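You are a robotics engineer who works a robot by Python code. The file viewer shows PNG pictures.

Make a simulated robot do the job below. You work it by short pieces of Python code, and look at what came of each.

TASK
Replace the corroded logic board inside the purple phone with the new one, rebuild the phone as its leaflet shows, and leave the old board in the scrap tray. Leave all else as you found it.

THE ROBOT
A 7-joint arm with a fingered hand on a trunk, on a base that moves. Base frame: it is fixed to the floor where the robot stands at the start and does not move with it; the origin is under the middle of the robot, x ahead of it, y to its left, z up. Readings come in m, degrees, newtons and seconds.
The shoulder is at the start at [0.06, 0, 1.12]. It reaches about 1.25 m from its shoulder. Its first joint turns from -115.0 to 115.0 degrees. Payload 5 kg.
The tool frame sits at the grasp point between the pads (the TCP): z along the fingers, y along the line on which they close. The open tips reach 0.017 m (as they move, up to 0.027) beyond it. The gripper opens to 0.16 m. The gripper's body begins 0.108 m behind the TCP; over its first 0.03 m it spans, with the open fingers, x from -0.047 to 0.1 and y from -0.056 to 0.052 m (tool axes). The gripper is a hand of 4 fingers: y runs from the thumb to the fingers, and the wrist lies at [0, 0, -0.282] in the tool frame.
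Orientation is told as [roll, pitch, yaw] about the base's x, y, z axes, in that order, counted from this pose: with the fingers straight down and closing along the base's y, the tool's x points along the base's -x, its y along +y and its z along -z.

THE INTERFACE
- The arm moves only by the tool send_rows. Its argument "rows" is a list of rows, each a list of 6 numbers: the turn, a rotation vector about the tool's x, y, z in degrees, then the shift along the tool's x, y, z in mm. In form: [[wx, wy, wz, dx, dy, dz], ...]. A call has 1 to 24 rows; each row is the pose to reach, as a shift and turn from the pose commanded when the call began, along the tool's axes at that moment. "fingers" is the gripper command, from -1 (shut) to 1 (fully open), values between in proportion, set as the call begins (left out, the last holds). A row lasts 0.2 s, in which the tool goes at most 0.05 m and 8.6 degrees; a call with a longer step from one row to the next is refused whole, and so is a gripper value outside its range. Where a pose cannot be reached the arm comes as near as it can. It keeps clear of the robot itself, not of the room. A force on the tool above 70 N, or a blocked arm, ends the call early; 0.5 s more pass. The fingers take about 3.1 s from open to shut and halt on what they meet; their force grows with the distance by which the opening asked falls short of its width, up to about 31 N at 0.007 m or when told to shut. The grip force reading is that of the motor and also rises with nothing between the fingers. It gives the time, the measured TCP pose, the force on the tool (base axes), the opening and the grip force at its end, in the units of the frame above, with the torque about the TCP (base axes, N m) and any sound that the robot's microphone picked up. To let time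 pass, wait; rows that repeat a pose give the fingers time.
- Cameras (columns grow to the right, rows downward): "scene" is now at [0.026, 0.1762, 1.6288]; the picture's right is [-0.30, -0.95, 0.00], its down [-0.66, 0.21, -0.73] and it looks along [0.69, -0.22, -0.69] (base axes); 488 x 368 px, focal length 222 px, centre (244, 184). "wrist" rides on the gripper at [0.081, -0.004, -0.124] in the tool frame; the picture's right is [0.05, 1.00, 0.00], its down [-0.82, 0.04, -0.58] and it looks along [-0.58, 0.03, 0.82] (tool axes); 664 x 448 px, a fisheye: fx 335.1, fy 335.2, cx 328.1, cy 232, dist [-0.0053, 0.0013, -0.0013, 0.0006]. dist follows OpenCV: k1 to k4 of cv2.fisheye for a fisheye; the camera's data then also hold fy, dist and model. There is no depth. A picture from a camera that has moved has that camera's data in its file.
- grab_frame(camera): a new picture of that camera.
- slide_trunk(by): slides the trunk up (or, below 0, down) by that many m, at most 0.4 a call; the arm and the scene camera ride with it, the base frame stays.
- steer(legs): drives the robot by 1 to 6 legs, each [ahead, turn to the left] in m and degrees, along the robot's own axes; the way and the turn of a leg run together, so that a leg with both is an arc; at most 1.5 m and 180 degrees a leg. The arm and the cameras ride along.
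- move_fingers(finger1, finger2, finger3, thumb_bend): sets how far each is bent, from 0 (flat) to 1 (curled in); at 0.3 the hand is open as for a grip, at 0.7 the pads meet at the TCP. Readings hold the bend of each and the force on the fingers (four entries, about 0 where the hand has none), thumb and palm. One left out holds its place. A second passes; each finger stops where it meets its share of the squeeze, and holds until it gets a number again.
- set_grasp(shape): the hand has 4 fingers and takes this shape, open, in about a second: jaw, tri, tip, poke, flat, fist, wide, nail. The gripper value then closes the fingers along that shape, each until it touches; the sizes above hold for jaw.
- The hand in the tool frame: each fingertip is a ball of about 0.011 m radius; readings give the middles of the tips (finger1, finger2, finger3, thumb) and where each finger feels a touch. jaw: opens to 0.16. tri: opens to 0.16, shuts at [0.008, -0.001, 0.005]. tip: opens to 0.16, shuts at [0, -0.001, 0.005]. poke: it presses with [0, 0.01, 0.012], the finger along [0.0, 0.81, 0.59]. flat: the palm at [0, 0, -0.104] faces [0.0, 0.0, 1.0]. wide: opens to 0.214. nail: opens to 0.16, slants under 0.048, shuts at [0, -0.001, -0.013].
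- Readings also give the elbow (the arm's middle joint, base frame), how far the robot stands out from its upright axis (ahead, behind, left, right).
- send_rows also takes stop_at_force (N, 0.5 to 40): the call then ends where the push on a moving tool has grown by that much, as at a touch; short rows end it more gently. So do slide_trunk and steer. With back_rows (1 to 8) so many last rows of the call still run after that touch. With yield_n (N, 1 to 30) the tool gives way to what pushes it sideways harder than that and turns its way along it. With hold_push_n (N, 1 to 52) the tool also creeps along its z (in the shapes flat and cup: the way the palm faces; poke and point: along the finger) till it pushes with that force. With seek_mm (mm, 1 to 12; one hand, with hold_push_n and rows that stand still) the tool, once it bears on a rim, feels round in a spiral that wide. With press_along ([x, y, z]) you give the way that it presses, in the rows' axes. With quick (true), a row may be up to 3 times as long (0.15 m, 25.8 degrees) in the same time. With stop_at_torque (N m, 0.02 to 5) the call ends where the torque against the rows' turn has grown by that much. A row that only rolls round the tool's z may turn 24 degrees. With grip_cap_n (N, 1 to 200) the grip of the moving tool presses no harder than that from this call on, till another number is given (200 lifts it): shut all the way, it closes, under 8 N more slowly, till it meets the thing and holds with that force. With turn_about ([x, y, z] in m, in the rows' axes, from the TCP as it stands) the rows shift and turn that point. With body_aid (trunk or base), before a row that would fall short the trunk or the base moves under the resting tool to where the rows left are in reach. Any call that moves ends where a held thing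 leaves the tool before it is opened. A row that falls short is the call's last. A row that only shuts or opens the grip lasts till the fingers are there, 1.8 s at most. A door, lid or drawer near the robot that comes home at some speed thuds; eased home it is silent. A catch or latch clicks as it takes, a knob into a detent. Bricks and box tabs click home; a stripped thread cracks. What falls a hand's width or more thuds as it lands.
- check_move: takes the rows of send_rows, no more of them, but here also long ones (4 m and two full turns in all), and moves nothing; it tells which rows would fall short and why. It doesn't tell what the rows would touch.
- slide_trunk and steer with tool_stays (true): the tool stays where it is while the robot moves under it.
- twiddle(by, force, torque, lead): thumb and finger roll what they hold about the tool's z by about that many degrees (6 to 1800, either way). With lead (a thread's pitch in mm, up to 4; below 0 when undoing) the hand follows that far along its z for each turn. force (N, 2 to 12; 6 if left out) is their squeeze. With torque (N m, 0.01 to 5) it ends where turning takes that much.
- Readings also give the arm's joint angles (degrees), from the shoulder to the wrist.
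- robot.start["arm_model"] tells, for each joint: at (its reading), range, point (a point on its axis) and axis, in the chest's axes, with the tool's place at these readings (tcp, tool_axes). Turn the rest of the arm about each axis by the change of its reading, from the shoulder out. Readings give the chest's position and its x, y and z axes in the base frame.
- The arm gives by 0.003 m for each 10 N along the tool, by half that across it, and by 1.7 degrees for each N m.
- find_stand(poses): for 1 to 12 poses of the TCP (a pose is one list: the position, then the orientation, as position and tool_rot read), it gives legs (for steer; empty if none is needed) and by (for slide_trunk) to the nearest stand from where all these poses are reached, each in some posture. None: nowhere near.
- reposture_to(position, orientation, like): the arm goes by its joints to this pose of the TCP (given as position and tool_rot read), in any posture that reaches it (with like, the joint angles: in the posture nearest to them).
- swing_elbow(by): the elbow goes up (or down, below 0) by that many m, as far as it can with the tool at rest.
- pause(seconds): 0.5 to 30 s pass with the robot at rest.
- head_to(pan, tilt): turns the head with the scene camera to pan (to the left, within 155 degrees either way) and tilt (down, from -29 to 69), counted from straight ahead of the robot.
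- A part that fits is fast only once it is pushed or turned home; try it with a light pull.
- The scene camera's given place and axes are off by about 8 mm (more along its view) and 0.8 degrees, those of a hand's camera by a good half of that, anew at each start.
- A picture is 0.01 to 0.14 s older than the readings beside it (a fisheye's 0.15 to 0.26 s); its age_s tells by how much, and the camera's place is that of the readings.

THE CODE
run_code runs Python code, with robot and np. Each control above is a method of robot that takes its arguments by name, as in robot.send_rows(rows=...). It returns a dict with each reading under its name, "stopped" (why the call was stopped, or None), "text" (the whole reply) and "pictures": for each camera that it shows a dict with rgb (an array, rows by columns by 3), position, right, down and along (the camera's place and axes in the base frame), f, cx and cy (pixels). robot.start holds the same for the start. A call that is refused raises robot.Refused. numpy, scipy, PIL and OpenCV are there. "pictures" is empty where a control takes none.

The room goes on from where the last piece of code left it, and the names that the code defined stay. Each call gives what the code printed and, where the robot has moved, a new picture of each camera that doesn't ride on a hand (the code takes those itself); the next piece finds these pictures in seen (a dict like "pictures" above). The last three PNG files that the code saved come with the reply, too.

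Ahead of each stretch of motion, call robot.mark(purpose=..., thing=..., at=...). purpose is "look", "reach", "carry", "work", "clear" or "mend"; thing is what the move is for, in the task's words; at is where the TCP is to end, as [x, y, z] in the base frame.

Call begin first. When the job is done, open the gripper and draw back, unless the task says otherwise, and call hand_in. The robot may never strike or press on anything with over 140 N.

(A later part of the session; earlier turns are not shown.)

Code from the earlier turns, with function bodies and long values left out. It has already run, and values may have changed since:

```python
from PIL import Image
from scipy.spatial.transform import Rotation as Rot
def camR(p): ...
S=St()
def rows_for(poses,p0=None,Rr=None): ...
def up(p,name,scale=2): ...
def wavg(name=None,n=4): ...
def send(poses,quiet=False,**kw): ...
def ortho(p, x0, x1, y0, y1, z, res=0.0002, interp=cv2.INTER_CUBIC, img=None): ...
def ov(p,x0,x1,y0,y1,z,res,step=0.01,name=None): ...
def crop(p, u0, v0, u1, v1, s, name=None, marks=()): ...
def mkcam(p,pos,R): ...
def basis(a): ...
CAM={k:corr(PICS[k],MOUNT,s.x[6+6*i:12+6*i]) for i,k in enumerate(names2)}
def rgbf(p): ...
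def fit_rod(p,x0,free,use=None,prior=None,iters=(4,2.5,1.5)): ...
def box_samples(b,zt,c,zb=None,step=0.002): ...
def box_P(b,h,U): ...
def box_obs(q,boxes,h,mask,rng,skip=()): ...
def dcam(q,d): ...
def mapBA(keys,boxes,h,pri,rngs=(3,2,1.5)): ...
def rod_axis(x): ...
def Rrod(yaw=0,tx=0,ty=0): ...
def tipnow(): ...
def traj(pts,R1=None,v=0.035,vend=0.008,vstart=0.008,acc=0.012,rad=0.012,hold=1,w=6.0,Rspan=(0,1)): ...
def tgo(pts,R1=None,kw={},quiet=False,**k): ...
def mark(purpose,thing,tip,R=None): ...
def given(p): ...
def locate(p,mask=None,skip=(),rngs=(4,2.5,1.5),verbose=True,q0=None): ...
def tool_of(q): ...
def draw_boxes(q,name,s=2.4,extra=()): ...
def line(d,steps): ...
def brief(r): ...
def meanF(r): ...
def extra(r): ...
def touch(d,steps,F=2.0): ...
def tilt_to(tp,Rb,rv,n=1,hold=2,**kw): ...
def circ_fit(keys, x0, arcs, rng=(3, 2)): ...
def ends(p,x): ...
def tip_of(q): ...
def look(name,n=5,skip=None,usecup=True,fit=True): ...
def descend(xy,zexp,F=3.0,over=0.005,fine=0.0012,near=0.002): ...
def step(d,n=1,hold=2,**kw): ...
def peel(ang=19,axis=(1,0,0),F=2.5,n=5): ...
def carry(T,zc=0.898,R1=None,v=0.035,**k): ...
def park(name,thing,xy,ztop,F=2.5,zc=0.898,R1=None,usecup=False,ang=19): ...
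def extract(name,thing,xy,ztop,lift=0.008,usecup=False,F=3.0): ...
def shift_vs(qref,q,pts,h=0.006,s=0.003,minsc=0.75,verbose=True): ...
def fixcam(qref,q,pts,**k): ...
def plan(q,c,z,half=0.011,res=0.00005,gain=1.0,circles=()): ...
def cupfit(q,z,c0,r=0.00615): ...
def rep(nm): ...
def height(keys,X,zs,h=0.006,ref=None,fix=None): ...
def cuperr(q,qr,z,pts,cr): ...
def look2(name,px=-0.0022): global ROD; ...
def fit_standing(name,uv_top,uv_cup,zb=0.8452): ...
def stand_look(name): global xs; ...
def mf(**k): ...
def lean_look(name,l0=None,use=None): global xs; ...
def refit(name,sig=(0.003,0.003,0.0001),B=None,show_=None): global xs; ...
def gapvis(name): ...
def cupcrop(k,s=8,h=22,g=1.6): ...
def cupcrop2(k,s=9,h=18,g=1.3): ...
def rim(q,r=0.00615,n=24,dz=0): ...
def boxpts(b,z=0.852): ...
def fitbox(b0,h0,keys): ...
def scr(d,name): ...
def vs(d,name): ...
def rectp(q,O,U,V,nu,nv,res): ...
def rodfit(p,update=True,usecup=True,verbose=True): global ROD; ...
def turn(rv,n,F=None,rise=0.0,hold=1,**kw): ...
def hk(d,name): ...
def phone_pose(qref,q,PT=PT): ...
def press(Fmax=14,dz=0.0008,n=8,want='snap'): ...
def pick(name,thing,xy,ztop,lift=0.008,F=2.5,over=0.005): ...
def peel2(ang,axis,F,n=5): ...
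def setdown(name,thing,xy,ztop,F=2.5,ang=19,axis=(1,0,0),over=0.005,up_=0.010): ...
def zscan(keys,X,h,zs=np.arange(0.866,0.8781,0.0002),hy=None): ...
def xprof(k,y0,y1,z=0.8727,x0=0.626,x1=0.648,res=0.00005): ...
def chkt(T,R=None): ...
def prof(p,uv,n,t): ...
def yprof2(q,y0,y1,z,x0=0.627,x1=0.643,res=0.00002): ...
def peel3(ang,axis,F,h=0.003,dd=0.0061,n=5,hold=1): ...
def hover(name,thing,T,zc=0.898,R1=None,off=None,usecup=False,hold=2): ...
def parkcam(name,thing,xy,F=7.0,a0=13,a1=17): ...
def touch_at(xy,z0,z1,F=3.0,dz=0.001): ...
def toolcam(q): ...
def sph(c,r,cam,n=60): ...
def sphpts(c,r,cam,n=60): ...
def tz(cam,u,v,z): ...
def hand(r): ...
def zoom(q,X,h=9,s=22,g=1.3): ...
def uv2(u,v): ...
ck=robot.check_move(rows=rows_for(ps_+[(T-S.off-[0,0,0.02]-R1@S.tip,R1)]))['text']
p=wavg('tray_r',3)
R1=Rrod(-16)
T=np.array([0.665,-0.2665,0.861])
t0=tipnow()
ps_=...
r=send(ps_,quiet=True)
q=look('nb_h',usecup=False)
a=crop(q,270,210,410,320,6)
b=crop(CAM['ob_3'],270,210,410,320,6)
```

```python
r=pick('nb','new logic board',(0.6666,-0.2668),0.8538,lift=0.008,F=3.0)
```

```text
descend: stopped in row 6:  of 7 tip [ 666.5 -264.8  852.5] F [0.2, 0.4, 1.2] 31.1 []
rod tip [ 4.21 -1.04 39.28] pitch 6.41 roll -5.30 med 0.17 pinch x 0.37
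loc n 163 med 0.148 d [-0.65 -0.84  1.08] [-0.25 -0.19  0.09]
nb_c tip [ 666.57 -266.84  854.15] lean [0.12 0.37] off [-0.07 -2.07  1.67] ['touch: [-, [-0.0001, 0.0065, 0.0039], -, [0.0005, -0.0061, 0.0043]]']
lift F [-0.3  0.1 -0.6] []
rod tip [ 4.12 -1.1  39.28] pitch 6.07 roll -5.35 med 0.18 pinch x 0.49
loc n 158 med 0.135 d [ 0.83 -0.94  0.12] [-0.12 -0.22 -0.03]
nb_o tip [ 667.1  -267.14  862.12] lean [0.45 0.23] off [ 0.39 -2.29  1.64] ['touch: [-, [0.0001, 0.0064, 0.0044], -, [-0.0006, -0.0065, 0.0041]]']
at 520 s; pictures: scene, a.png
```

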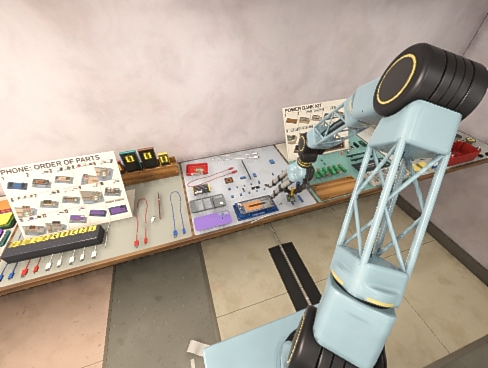

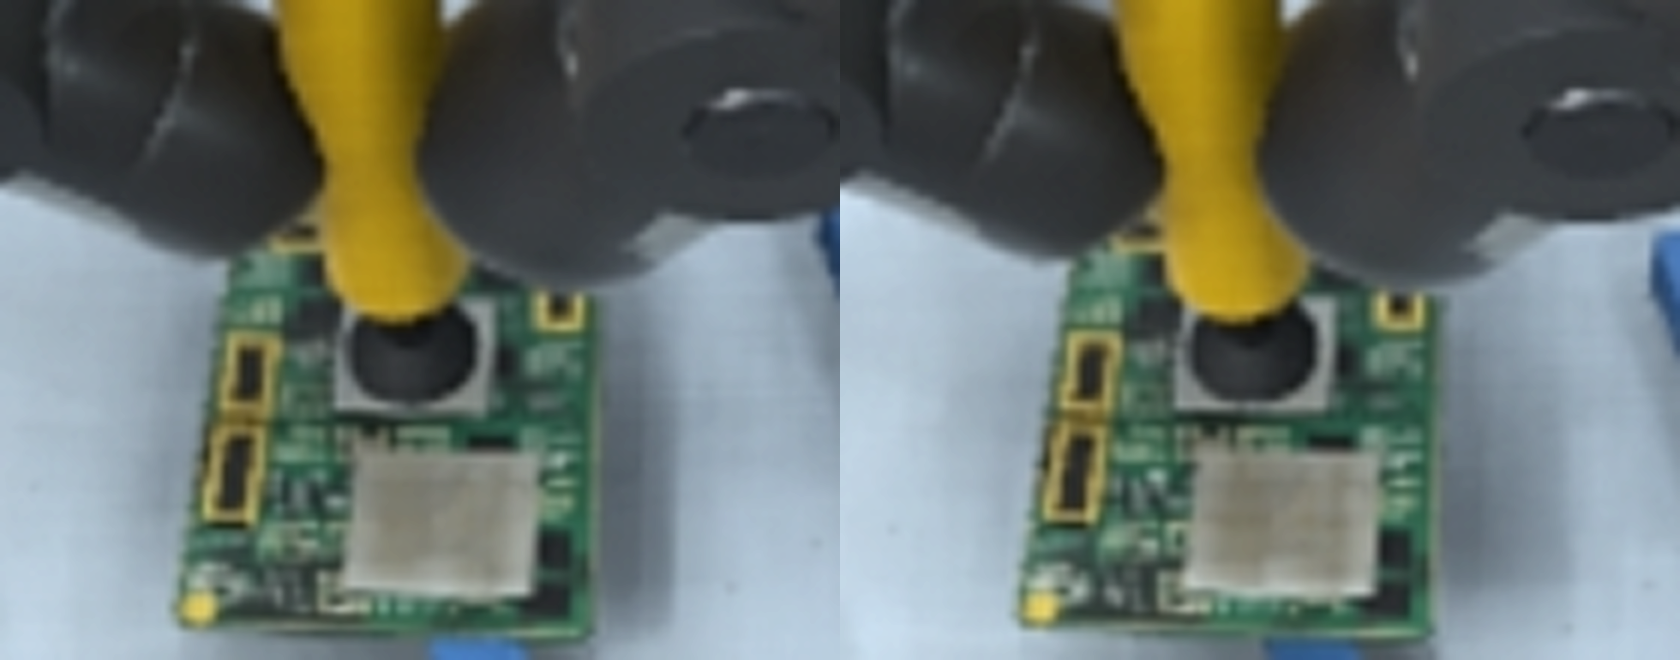

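```python
def gold(q):
    im=q['rgb'].astype(float); g=np.clip((np.minimum(im[...,0],im[...,1]*1.15)-im[...,2]*1.25),0,255)
    d=dict(q); d['rgb']=np.repeat(np.clip(g*2,0,255).astype(np.uint8)[...,None],3,2); d.pop('cf',None); d.pop('gray',None); return d
qo=CAM['ob2_c']; qn=mkcam(CAM['nb_o'],qo['position'],camR(qo))
A=ortho(qo,0.628,0.678,-0.162,-0.114,0.8705,0.00006); B=ortho(qn,0.628,0.678,-0.162,-0.114,0.8705,0.00006)
Image.fromarray(np.hstack([A,B])).save('a.png')
A=ortho(gold(qo),0.628,0.678,-0.162,-0.114,0.8705,0.00006); B=ortho(gold(qn),0.628,0.678,-0.162,-0.114,0.8705,0.00006)
Image.fromarray(np.dstack([A[...,0],B[...,0],B[...,0]])).save('b.png')
```

```text
at 520 s; pictures: a.png, b.png
```

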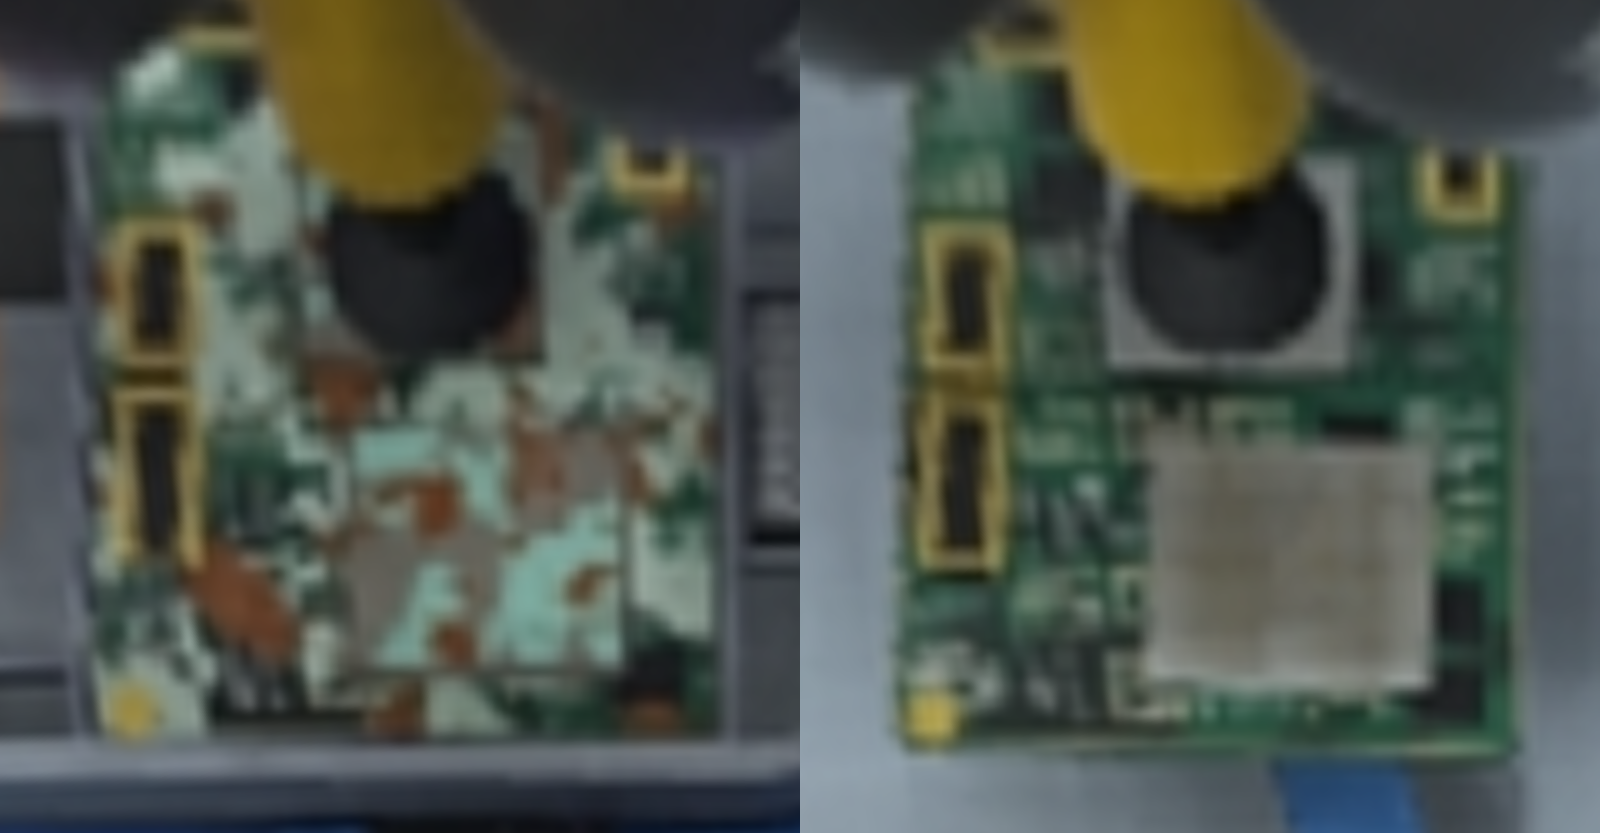

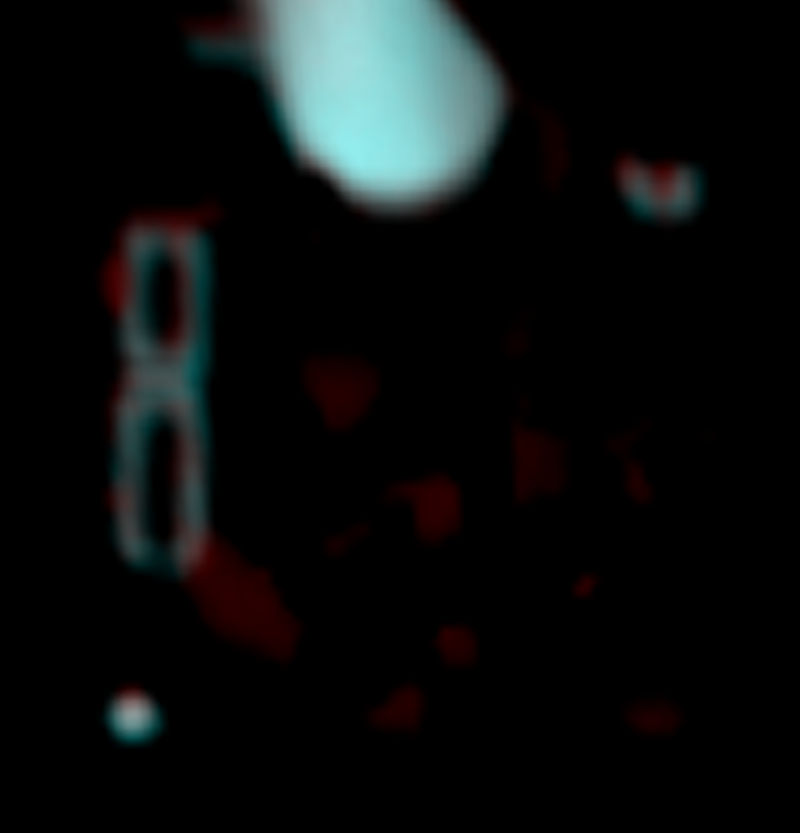

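```python
R1=Rrod(1.2); S.off=np.array([-0.0008,-0.0027,0.0018]); NBT=np.array([0.6630,-0.13896,0.8706])
mark('carry','new logic board',NBT,R1)
r=carry([NBT[0],NBT[1],0.8785],0.892,R1,hold=2)
q=look('nb_ph',usecup=False)
PH=[(0.652,-0.162,0.872,0.005),(0.648,-0.108,0.868,0.007),(0.6225,-0.146,0.872,0.006),(0.66,-0.175,0.872,0.006),(0.650,-0.02,0.870,0.008),(0.634,-0.166,0.8735,0.005)]
d=shift_vs(CAM['ob2_c'],q,PH); print(d)
a=crop(q,270,210,410,340,6); b=crop(CAM['ob2_o'],270,210,410,340,6)
Image.fromarray(np.clip(np.hstack([a,b])*1.2,0,255).astype(np.uint8)).save('a.png')
```

```text
rod tip [ 3.77 -0.92 39.29] pitch 5.67 roll -5.09 med 0.11 pinch x 0.38
loc n 175 med 0.159 d [ 2.22 -1.43  1.41] [ 0.09 -0.    0.17]
nb_ph tip [ 664.68 -137.96  877.9 ] lean [0.41 0.44] off [ 0.54 -1.9   1.15] ['touch: [-, [-0.0001, 0.0071, 0.004], -, [-0.0001, -0.0057, 0.0047]]']
    [ 652. -162.  872.] [-0.13  0.58] 0.73
    [ 648. -108.  868.] [0.44 0.71] 0.95
    [ 622.5 -146.   872. ] [0.4 3. ] -1.0
    [ 660. -175.  872.] [-3.   0.4] -1.0
    [650. -20. 870.] [3.  0.8] -1.0
    [ 634.  -166.   873.5] [0.12 0.58] 0.95
[0.0003 0.0006 0.    ]
at 522 s; pictures: scene, a.png
```

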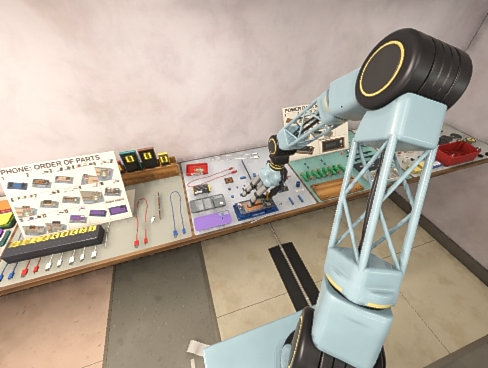

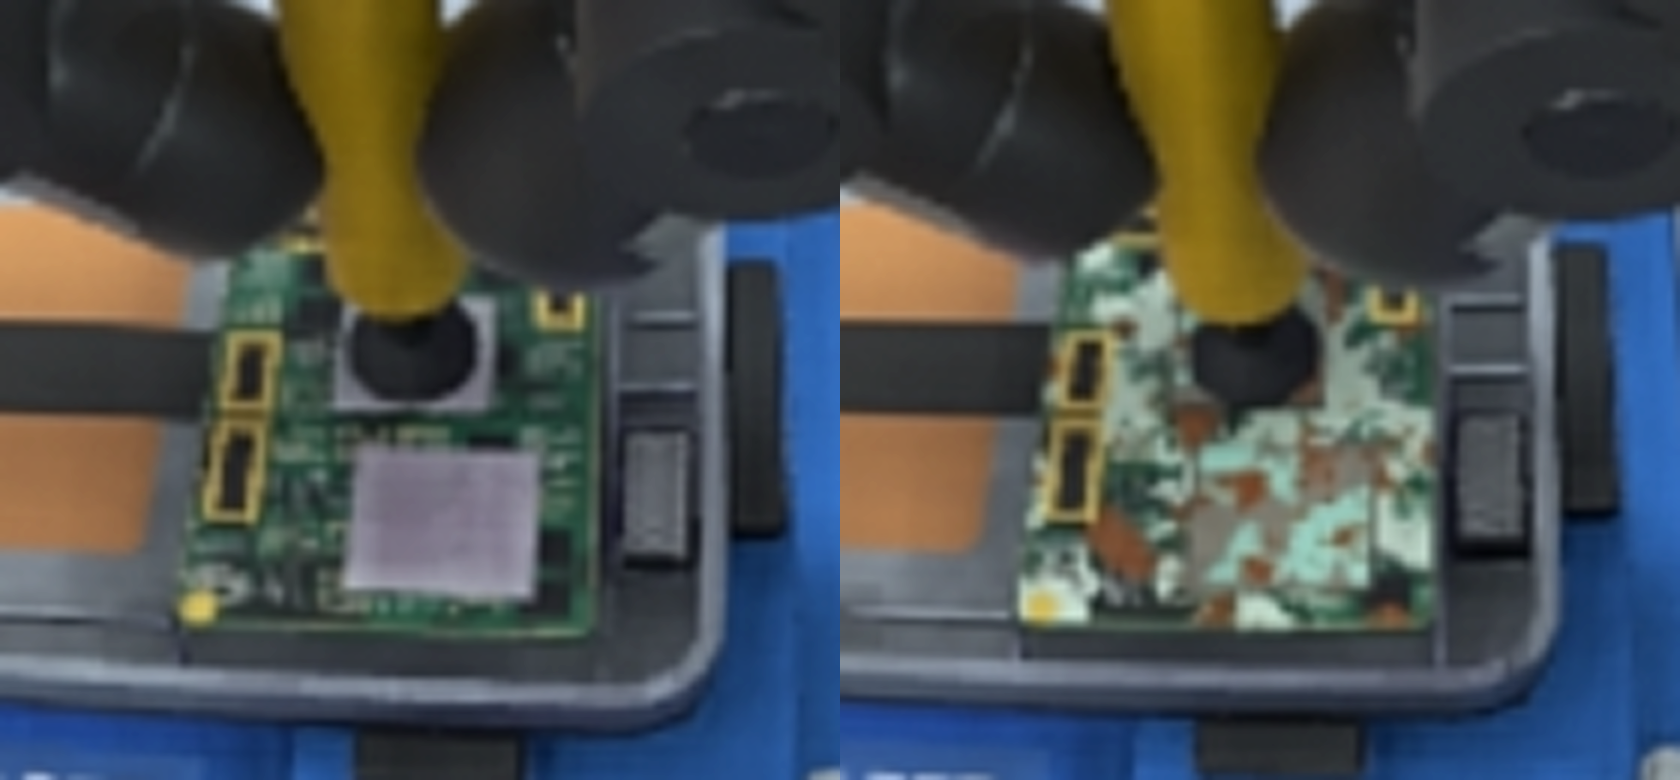

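```python
q=CAM['nb_ph']; qo=CAM['ob2_c']
qf=mkcam(q,q['position']-[0.0002,0.0006,q['tipw'][2]-qo['tipw'][2]],camR(q))
A=ortho(qo,0.628,0.678,-0.162,-0.114,0.8705,0.00006); B=ortho(qf,0.628,0.678,-0.162,-0.114,0.8705,0.00006)
Image.fromarray(np.hstack([A,B])).save('a.png')
print(shift_vs(gold(qo),gold(qf),[(0.6352,-0.122,0.8705,0.0025),(0.6605,-0.1235,0.8705,0.005),(0.650,-0.1235,0.8705,0.005),(0.6675,-0.153,0.8705,0.003)]))
```

```text
[ 635.2 -122.   870.5] [1.11 0.16] 0.95
    [ 660.5 -123.5  870.5] [0.92 0.03] 0.91
    [ 650.  -123.5  870.5] [1.3 0.2] 0.92
    [ 667.5 -153.   870.5] [1.91 0.46] 0.93
[0.0012 0.0002 0.    ]
at 522 s; pictures: a.png
```

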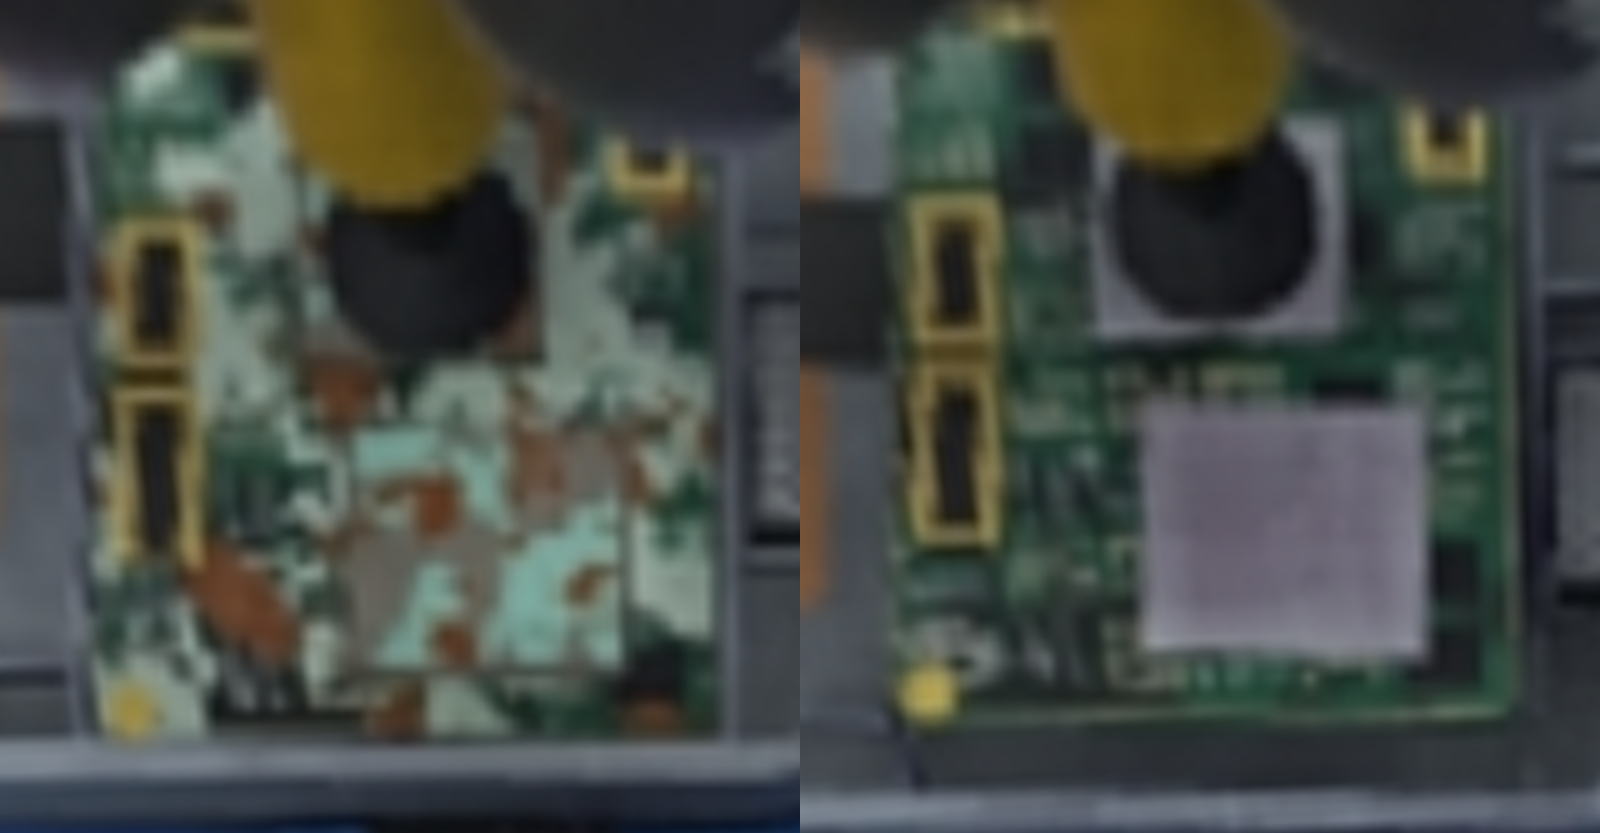

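```python
S.R=Rot.from_euler('z',-0.3,degrees=True).as_matrix()@S.R if False else S.R
def lower(dxy,zexp,F=3.0,dyaw=0,over=0.004,near=0.0025,fine=0.001,R1=None,n0=2):
    """shift by dxy (and turn) in the first rows, then go down till touch; zexp in map height"""
    t0=tipnow(); R0_=S.R.copy(); R1=Rot.from_euler('z',dyaw,degrees=True).as_matrix()@S.R if R1 is None else R1
    zt=zexp-S.off[2]; h=max(t0[2]-(zt+near),0.0); n=max(n0,int(np.ceil(h/0.003))); rv=Rot.from_matrix(R1@R0_.T).as_rotvec(); ps_=[]
    for i in range(1,n+1):
        f_=i/n; g=min(1,f_*1.6); R=Rot.from_rotvec(rv*g).as_matrix()@R0_
        ps_.append((t0+[dxy[0]*g,dxy[1]*g,-h*f_]-R@S.tip,R))
    z=t0[2]-h
    while z>zt-over: z-=fine; ps_.append((np.array([t0[0]+dxy[0],t0[1]+dxy[1],z])-R1@S.tip,R1))
    r=send(ps_,stop_at_force=F,quiet=True)
    if r['stopped']: S.R=R1; S.p[:2]=ps_[-1][0][:2]
    print('lower:',r['stopped'] and r['stopped'][:18],'of',len(ps_),'tip',np.round(tipnow()*1000,1),'F',r['force'],r['finger_force'],[e for e in extra(r) if 'heard' in e]); return r
r=lower((-0.0011,-0.0002),0.8706,F=3.0,dyaw=-0.3)
q=look('nb_p',usecup=False)
d=shift_vs(qo,q,[PH[i] for i in (0,1,5)]); qf=mkcam(q,q['position']-d,camR(q))
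A=ortho(qo,0.628,0.678,-0.162,-0.114,0.8705,0.00006); B=ortho(qf,0.628,0.678,-0.162,-0.114,0.8705,0.00006)
Image.fromarray(np.hstack([A,B])).save('a.png')
print(shift_vs(gold(qo),gold(qf),[(0.6352,-0.122,0.8705,0.0025),(0.6605,-0.1235,0.8705,0.005),(0.650,-0.1235,0.8705,0.005),(0.6675,-0.153,0.8705,0.003)]))
```

```text
lower: stopped in row 8:  of 9 tip [ 663.  -136.3  869.5] F [-0.2, -0.3, 1.2] 30.8 []
rod tip [ 3.78 -0.91 39.29] pitch 5.94 roll -4.99 med 0.13 pinch x 0.22
loc n 180 med 0.16 d [-0.62 -2.82  0.87] [ 0.11 -0.15  0.29]
nb_p tip [ 663.6  -139.03  870.52] lean [0.25 0.68] off [ 0.57 -2.77  1.  ] ['touch: [-, [0.0, 0.0074, 0.0038], -, [0.0005, -0.0062, 0.0029]]']
    [ 652. -162.  872.] [1.12 0.1 ] 0.92
    [ 648. -108.  868.] [0.44 0.1 ] 0.99
    [ 634.  -166.   873.5] [0.27 0.08] 0.97
    [ 635.2 -122.   870.5] [-0.21 -0.16] 0.96
    [ 660.5 -123.5  870.5] [-0.35 -0.37] 0.91
    [ 650.  -123.5  870.5] [ 0.28 -0.14] 0.92
    [ 667.5 -153.   870.5] [ 0.47 -0.06] 0.95
[ 0.     -0.0001  0.    ]
at 525 s; pictures: scene, a.png
```

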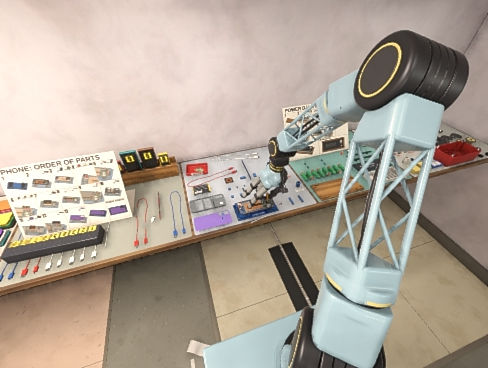

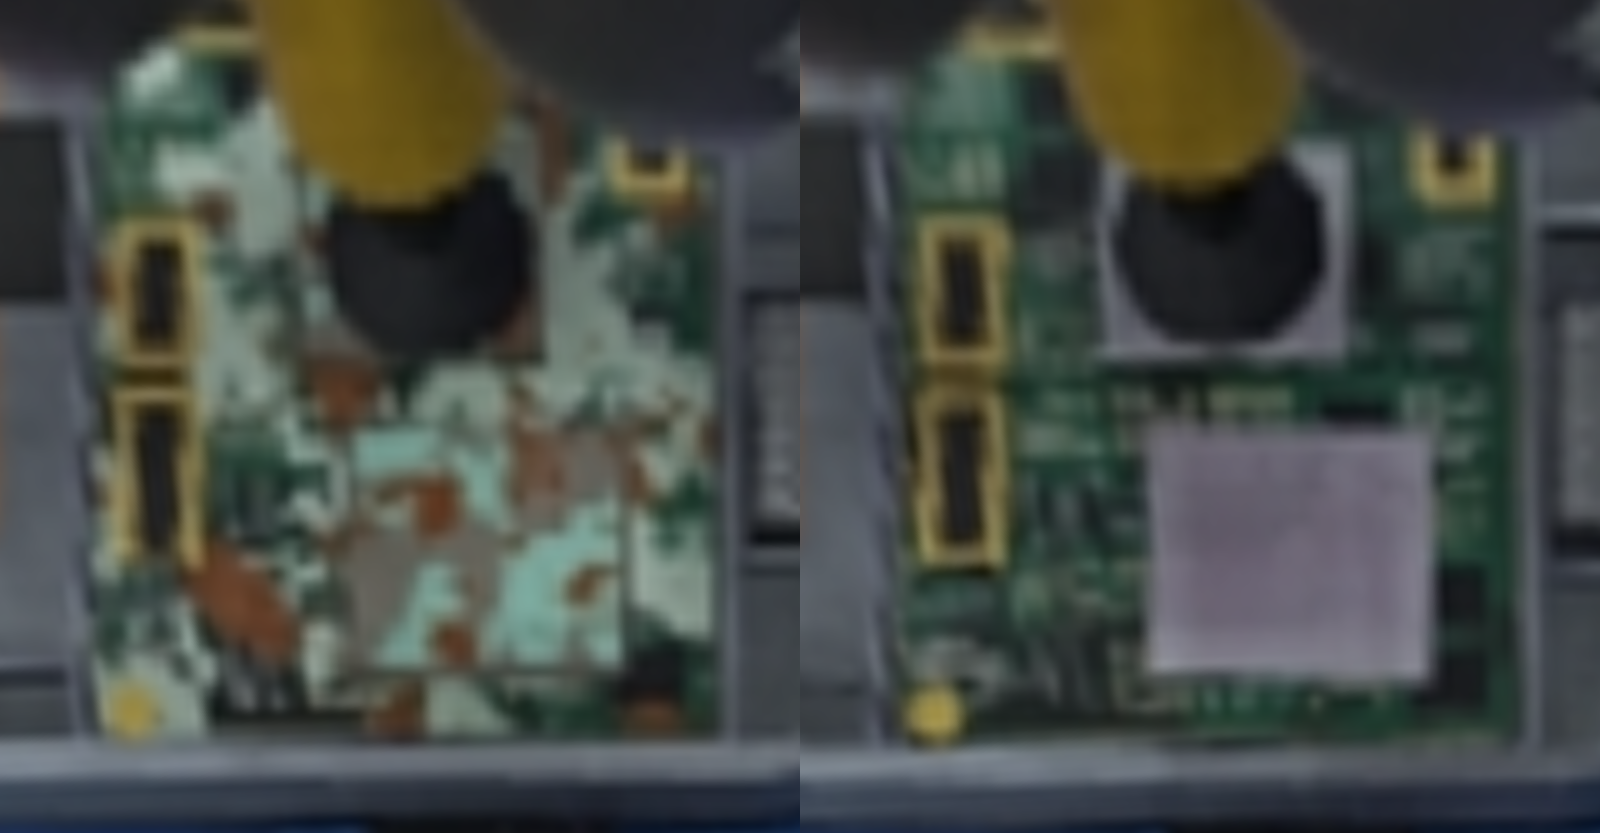

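```python
print(S.last['text'][-300:])
mark('work','new logic board',[0.663,-0.139,0.869])
h=press(Fmax=12,dz=0.001,n=6); print(h)
```

```text
.31, 0.35, 0.35]
chest position: [-0.0005, 0.002, 1.1219]
chest axes: [[1.0, 0.0, 0.0], [0.0, 1.0, 0.0], [0.0, 0.0, 1.0]]
head pan, tilt: [-17.7, 43.5]
stopped in row 8: the force on the tool changed by as much as was asked; the commanded pose now lies on the row's line, as far along as the tool got
tip [ 663.  -136.3  868.5] F [0.7  0.   2.82] Tq [0.04, -0.04, -0.04] grip 30.9 []
tip [ 663.  -136.3  867.5] F [0.1  0.1  5.72] Tq [0.02, -0.01, 0.03] grip 30.5 []
tip [ 663.  -136.3  866.5] F [0.4  0.1  7.72] Tq [0.04, -0.02, 0.02] grip 31.1 []
tip [ 663.  -136.3  865.5] F [-0.7   0.5   9.82] Tq [-0.01, 0.0, 0.02] grip 30.6 []
tip [ 663.  -136.3  864.5] F [ 0.2  -0.9   9.72] Tq [0.05, 0.01, 0.0] grip 31.3 []
tip [ 663.  -136.3  863.5] F [-0.1   0.2  12.82] Tq [0.01, -0.05, 0.01] grip 31.1 []
[]
at 528 s; pictures: scene
```

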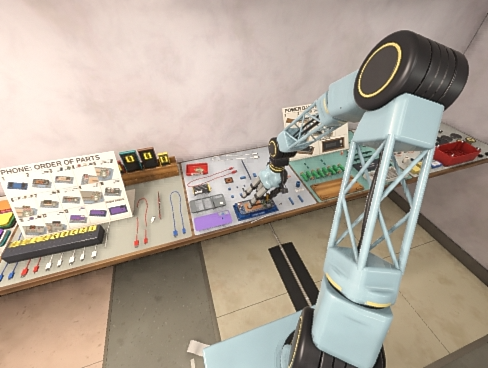

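```python
for l in S.log[-8:]: print(l[2]['position'],l[2]['force'],[e for e in l[2]['text'].split('\n') if e.startswith(('heard','touch'))])
q=look('nb_pp',usecup=False)
d=shift_vs(qo,q,[PH[i] for i in (0,1,5)]); qf=mkcam(q,q['position']-d,camR(q))
A=ortho(CAM['nb_p'],0.628,0.678,-0.162,-0.114,0.8705,0.00006); B=ortho(qf,0.628,0.678,-0.162,-0.114,0.8705,0.00006)
Image.fromarray(np.hstack([A,B])).save('a.png')
print(shift_vs(gold(qo),gold(qf),[(0.6352,-0.122,0.8705,0.0025),(0.6605,-0.1235,0.8705,0.005),(0.650,-0.1235,0.8705,0.005),(0.6675,-0.153,0.8705,0.003)]))
a=crop(q,290,150,390,290,6); b=crop(CAM['nb_p'],290,150,390,290,6)
Image.fromarray(np.clip(np.hstack([b,a])*1.2,0,255).astype(np.uint8)).save('b.png')
```

```text
[0.6643, -0.1393, 0.9159] [0.7, 0.4, -0.3] ['touch: [-, [-0.0001, 0.0071, 0.004], -, [-0.0001, -0.0057, 0.0047]]']
[0.6639, -0.14, 0.9089] [-0.2, -0.3, 1.2] ['touch: [-, [0.0, 0.0074, 0.0038], -, [0.0005, -0.0062, 0.0029]]']
[0.6639, -0.14, 0.9088] [0.7, 0.0, 3.1] ['touch: [-, [-0.0001, 0.007, 0.0049], -, [-0.0003, -0.0059, 0.004]]']
[0.6634, -0.1399, 0.9087] [0.1, 0.1, 6.0] ['touch: [-, [-0.0002, 0.0072, 0.0037], -, [0.0003, -0.0059, 0.0034]]']
[0.6636, -0.14, 0.9085] [0.4, 0.1, 8.0] ['touch: [-, [-0.0006, 0.0072, 0.0045], -, [0.0, -0.0057, 0.0045]]']
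[0.6636, -0.1409, 0.9062] [-0.7, 0.5, 10.1] ['touch: [-, [0.0004, 0.0073, 0.0042], -, [-0.0003, -0.006, 0.0039]]']
[0.6637, -0.141, 0.9062] [0.2, -0.9, 10.0] ['touch: [-, [0.0002, 0.0073, 0.0038], -, [0.0002, -0.0055, 0.0046]]']
[0.6632, -0.141, 0.9061] [-0.1, 0.2, 13.1] ['touch: [-, [-0.0005, 0.0072, 0.0037], -, [-0.0004, -0.0065, 0.0043]]']
rod tip [ 3.75 -0.64 39.27] pitch 6.56 roll -4.71 med 0.20 pinch x -0.17
loc n 178 med 0.178 d [-0.08 -2.57  1.33] [ 0.18 -0.08  0.4 ]
nb_pp tip [ 663.62 -138.98  869.79] lean [-0.19  0.88] off [ 0.57 -2.99  6.23] ['touch: [-, [-0.0005, 0.0072, 0.0037], -, [-0.0004, -0.0065, 0.0043]]']
    [ 652. -162.  872.] [0.76 0.42] 0.83
    [ 648. -108.  868.] [0.03 0.29] 0.99
    [ 634.  -166.   873.5] [0.15 0.15] 0.97
    [ 635.2 -122.   870.5] [ 0.04 -0.31] 0.96
    [ 660.5 -123.5  870.5] [-0.3  -0.46] 0.89
    [ 650.  -123.5  870.5] [ 0.34 -0.21] 0.9
    [ 667.5 -153.   870.5] [0.48 0.  ] 0.94
[ 0.0002 -0.0003  0.    ]
at 528 s; pictures: a.png, b.png
```

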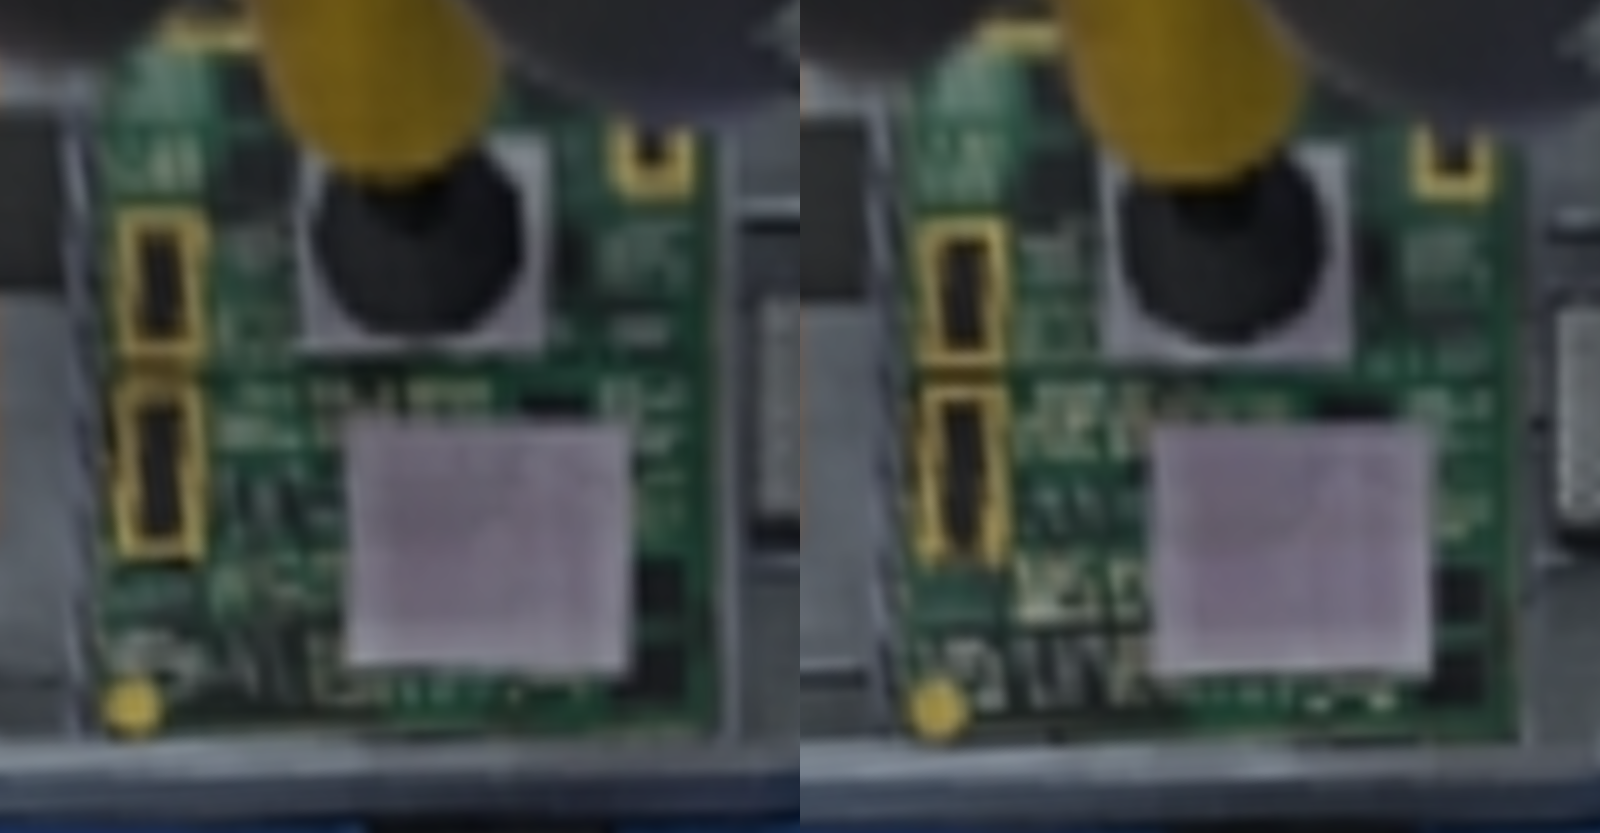

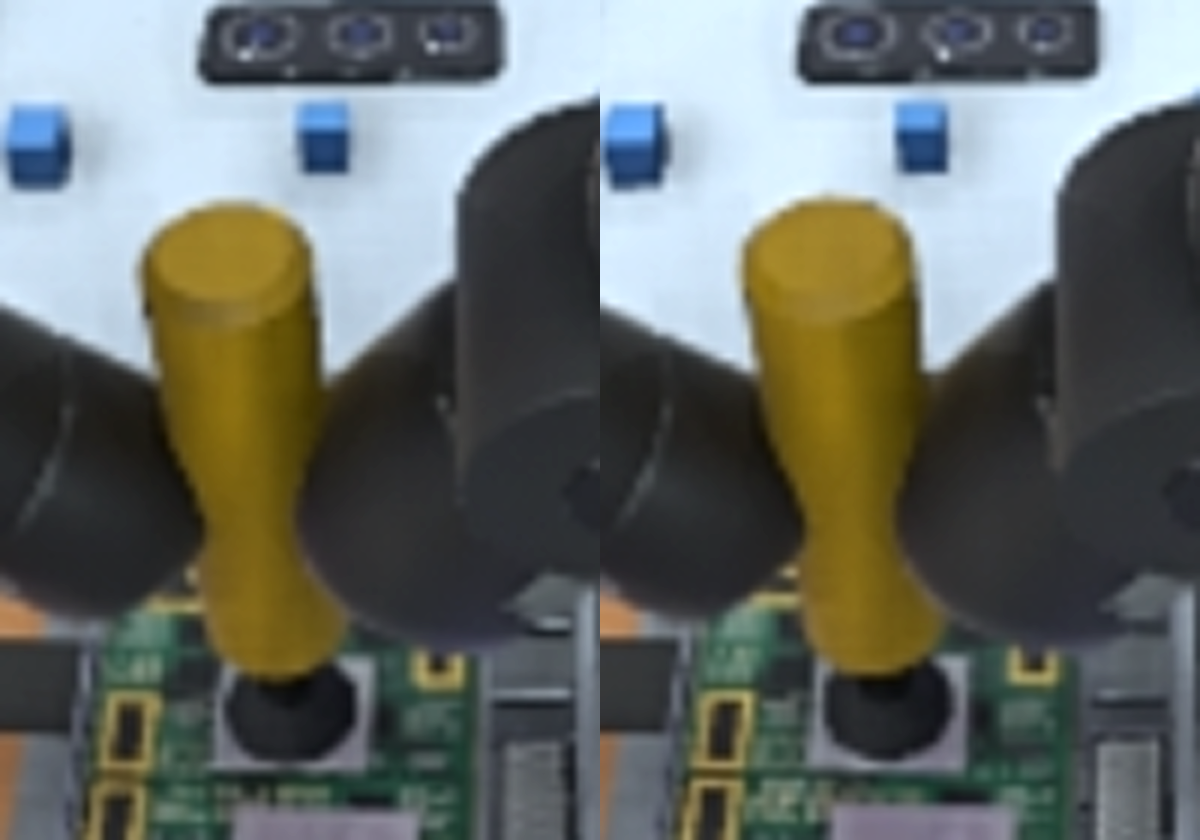

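```python
def pull(z0,n=4,dz=0.001,Fstop=-1.8):
    """go back up by z0, then pull in small steps"""
    r=step([0,0,z0],2,2); out=False
    for i in range(n):
        if meanF(r)[2]<Fstop: out=True; break
        r=step([0,0,dz],1,2)
        if any('pop' in e for e in extra(r)): return False
    return out or meanF(r)[2]<Fstop
print(pull(0.007,3))
q=look('nb_pull',usecup=False)
a=crop(q,270,210,410,340,6); b=crop(CAM['nb_p'],270,210,410,340,6)
Image.fromarray(np.clip(np.hstack([b,a])*1.2,0,255).astype(np.uint8)).save('a.png')
```

```text
tip [ 663.  -136.   870.6] F [-0.17 -0.34 -0.65] Tq [-0.02, -0.01, 0.01] grip 31.1 []
tip [ 663.  -136.   871.6] F [ 0.16 -0.43 -0.88] Tq [0.01, -0.02, 0.04] grip 30.8 []
tip [ 663.  -136.   872.6] F [-0.03  0.17 -0.88] Tq [0.04, -0.04, -0.02] grip 30.5 []
tip [ 663.  -136.   873.6] F [ 0.21 -0.08 -0.74] Tq [-0.03, 0.0, -0.01] grip 31.3 []
False
rod tip [ 3.67 -0.69 39.28] pitch 5.66 roll -4.54 med 0.14 pinch x 0.29
loc n 172 med 0.187 d [ 0.93 -2.61  1.16] [ 0.17 -0.05  0.35]
nb_pull tip [ 663.41 -138.31  874.67] lean [0.58 1.15] off [ 0.28 -2.27  1.11] ['touch: [-, [-0.0002, 0.0075, 0.0034], -, [0.0, -0.0065, 0.0048]]']
at 531 s; pictures: scene, a.png
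```

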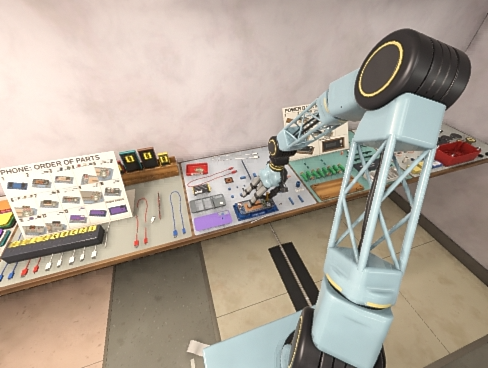

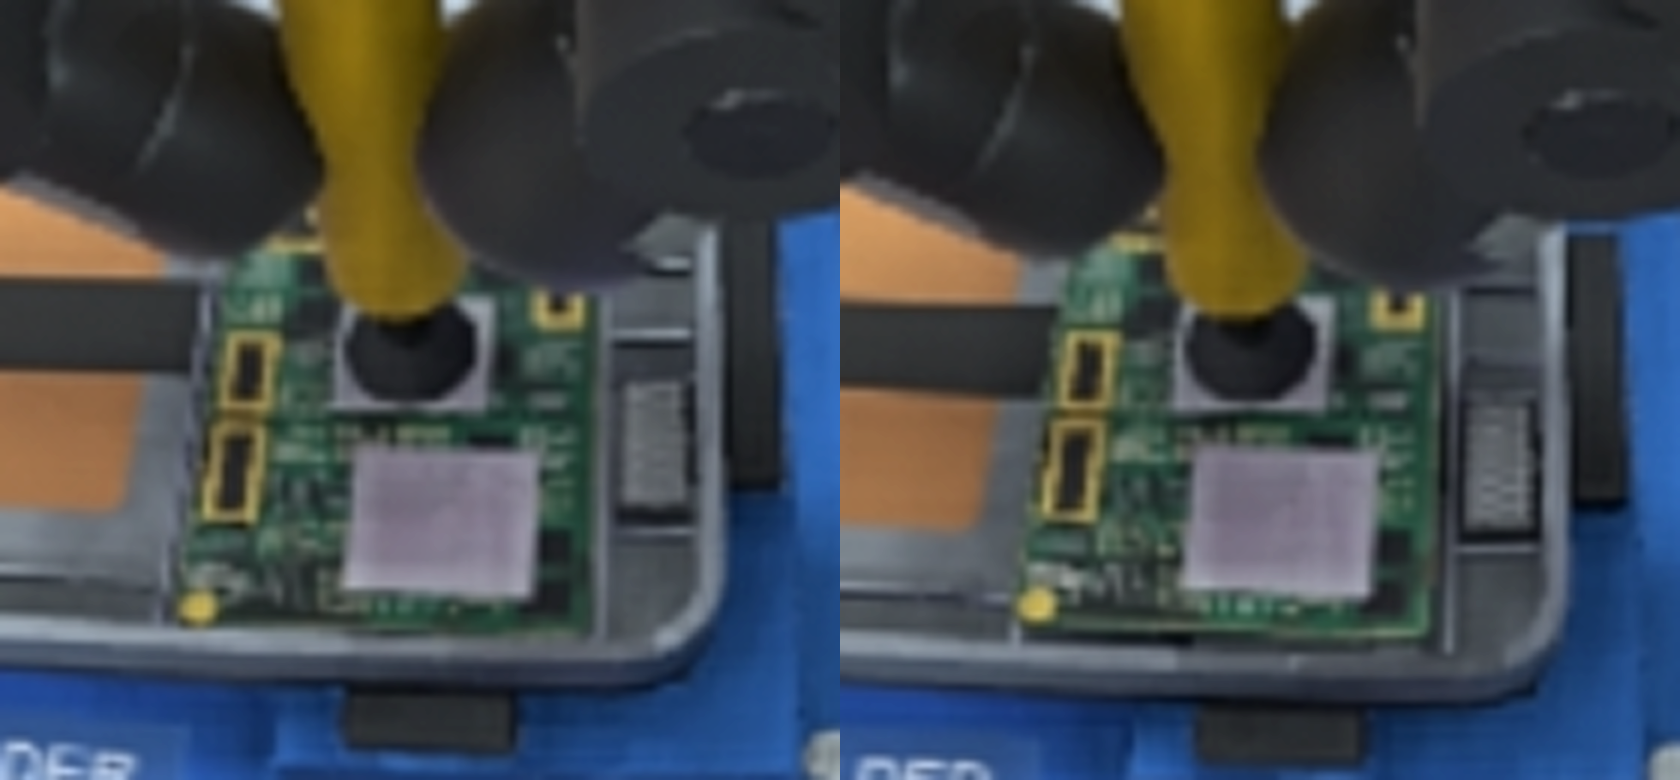

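```python
ims=[ov(CAM[n],0.62,0.71,-0.175,-0.105,0.869,0.0001,0.01) for n in ['nb_h','nb_o']]
Image.fromarray(np.clip(np.hstack(ims)*1.3,0,255).astype(np.uint8)).save('a.png')
# earlier snaps in the log
for i,l in enumerate(S.log):
    t=l[2]['text']
    if 'heard' in t: print(i,l[2]['clock'] if 'clock' in l[2] else '',l[2]['position'],l[2]['force'],[e for e in t.split('\n') if e.startswith('heard')],l[1])
```

```text
16 33.9 [0.6686, -0.0894, 0.9147] [0.4, -0.7, 0.7] ['heard: pop'] {}
34 57.7 [0.6981, -0.1401, 0.9204] [0.1, -0.3, -1.0] ['heard: pop'] {}
45 75.2 [0.6707, -0.0874, 0.9107] [0.4, -0.3, 0.6] ['heard: pop'] {'fingers': -1}
53 89.8 [0.6649, -0.1301, 0.9175] [0.4, 0.4, -0.5] ['heard: pop'] {}
96 158.6 [0.6666, -0.1333, 0.9083] [-0.7, 0.0, 21.4] ['heard: pop'] {}
97 159.9 [0.6659, -0.1325, 0.9098] [0.3, -1.1, -0.2] ['heard: snap'] {}
182 268.9 [0.7159, -0.088, 0.9026] [1.3, -0.2, -1.0] ['heard: pop'] {}
186 275.3 [0.6689, -0.1065, 0.9078] [-0.1, 0.0, 0.9] ['heard: snap'] {'stop_at_force': 3.0}
195 282.1 [0.6677, -0.1076, 0.9177] [0.1, -0.2, 0.5] ['heard: pop'] {}
203 296.3 [0.6542, -0.124, 0.9134] [0.1, -0.6, 0.2] ['heard: pop'] {}
210 308.6 [0.6503, -0.0741, 0.9126] [-0.4, 0.0, 0.2] ['heard: pop'] {}
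224 331.7 [0.6686, -0.0766, 0.9168] [-0.4, -0.4, -0.8] ['heard: pop'] {}
247 369.8 [0.6934, -0.1266, 0.9146] [-0.7, 0.4, -0.5] ['heard: pop'] {}
254 381.9 [0.6919, -0.1414, 0.9149] [-0.4, 0.0, -0.7] ['heard: pop'] {}
278 425.4 [0.6938, -0.1516, 0.8682] [-0.1, 2.6, 3.1] ['heard: pop'] {'fingers': -1, 'grip_cap_n': 14, 'hold_push_n': 2.5}
293 451.6 [0.6724, -0.1587, 0.8655] [-0.5, 2.0, 4.4] ['heard: pop'] {'fingers': -1, 'grip_cap_n': 7}
294 453.7 [0.6734, -0.1579, 0.8817] [-0.1, -0.3, -0.1] ['heard: snap'] {}
298 458.9 [0.6727, -0.159, 0.8661] [0.6, -0.3, 1.4] ['heard: pop'] {}
299 460.3 [0.6728, -0.1589, 0.866] [0.6, 0.1, 1.6] ['heard: snap'] {'fingers': -0.95}
301 463.5 [0.6727, -0.1592, 0.867] [-0.1, 0.9, -0.5] ['heard: pop'] {}
311 480.3 [0.6271, -0.0754, 0.8683] [0.1, 0.0, -0.1] ['heard: pop'] {}
322 503.2 [0.6637, -0.1402, 0.9159] [-0.2, 0.2, -0.5] ['heard: pop'] {}
at 531 s; pictures: a.png
```

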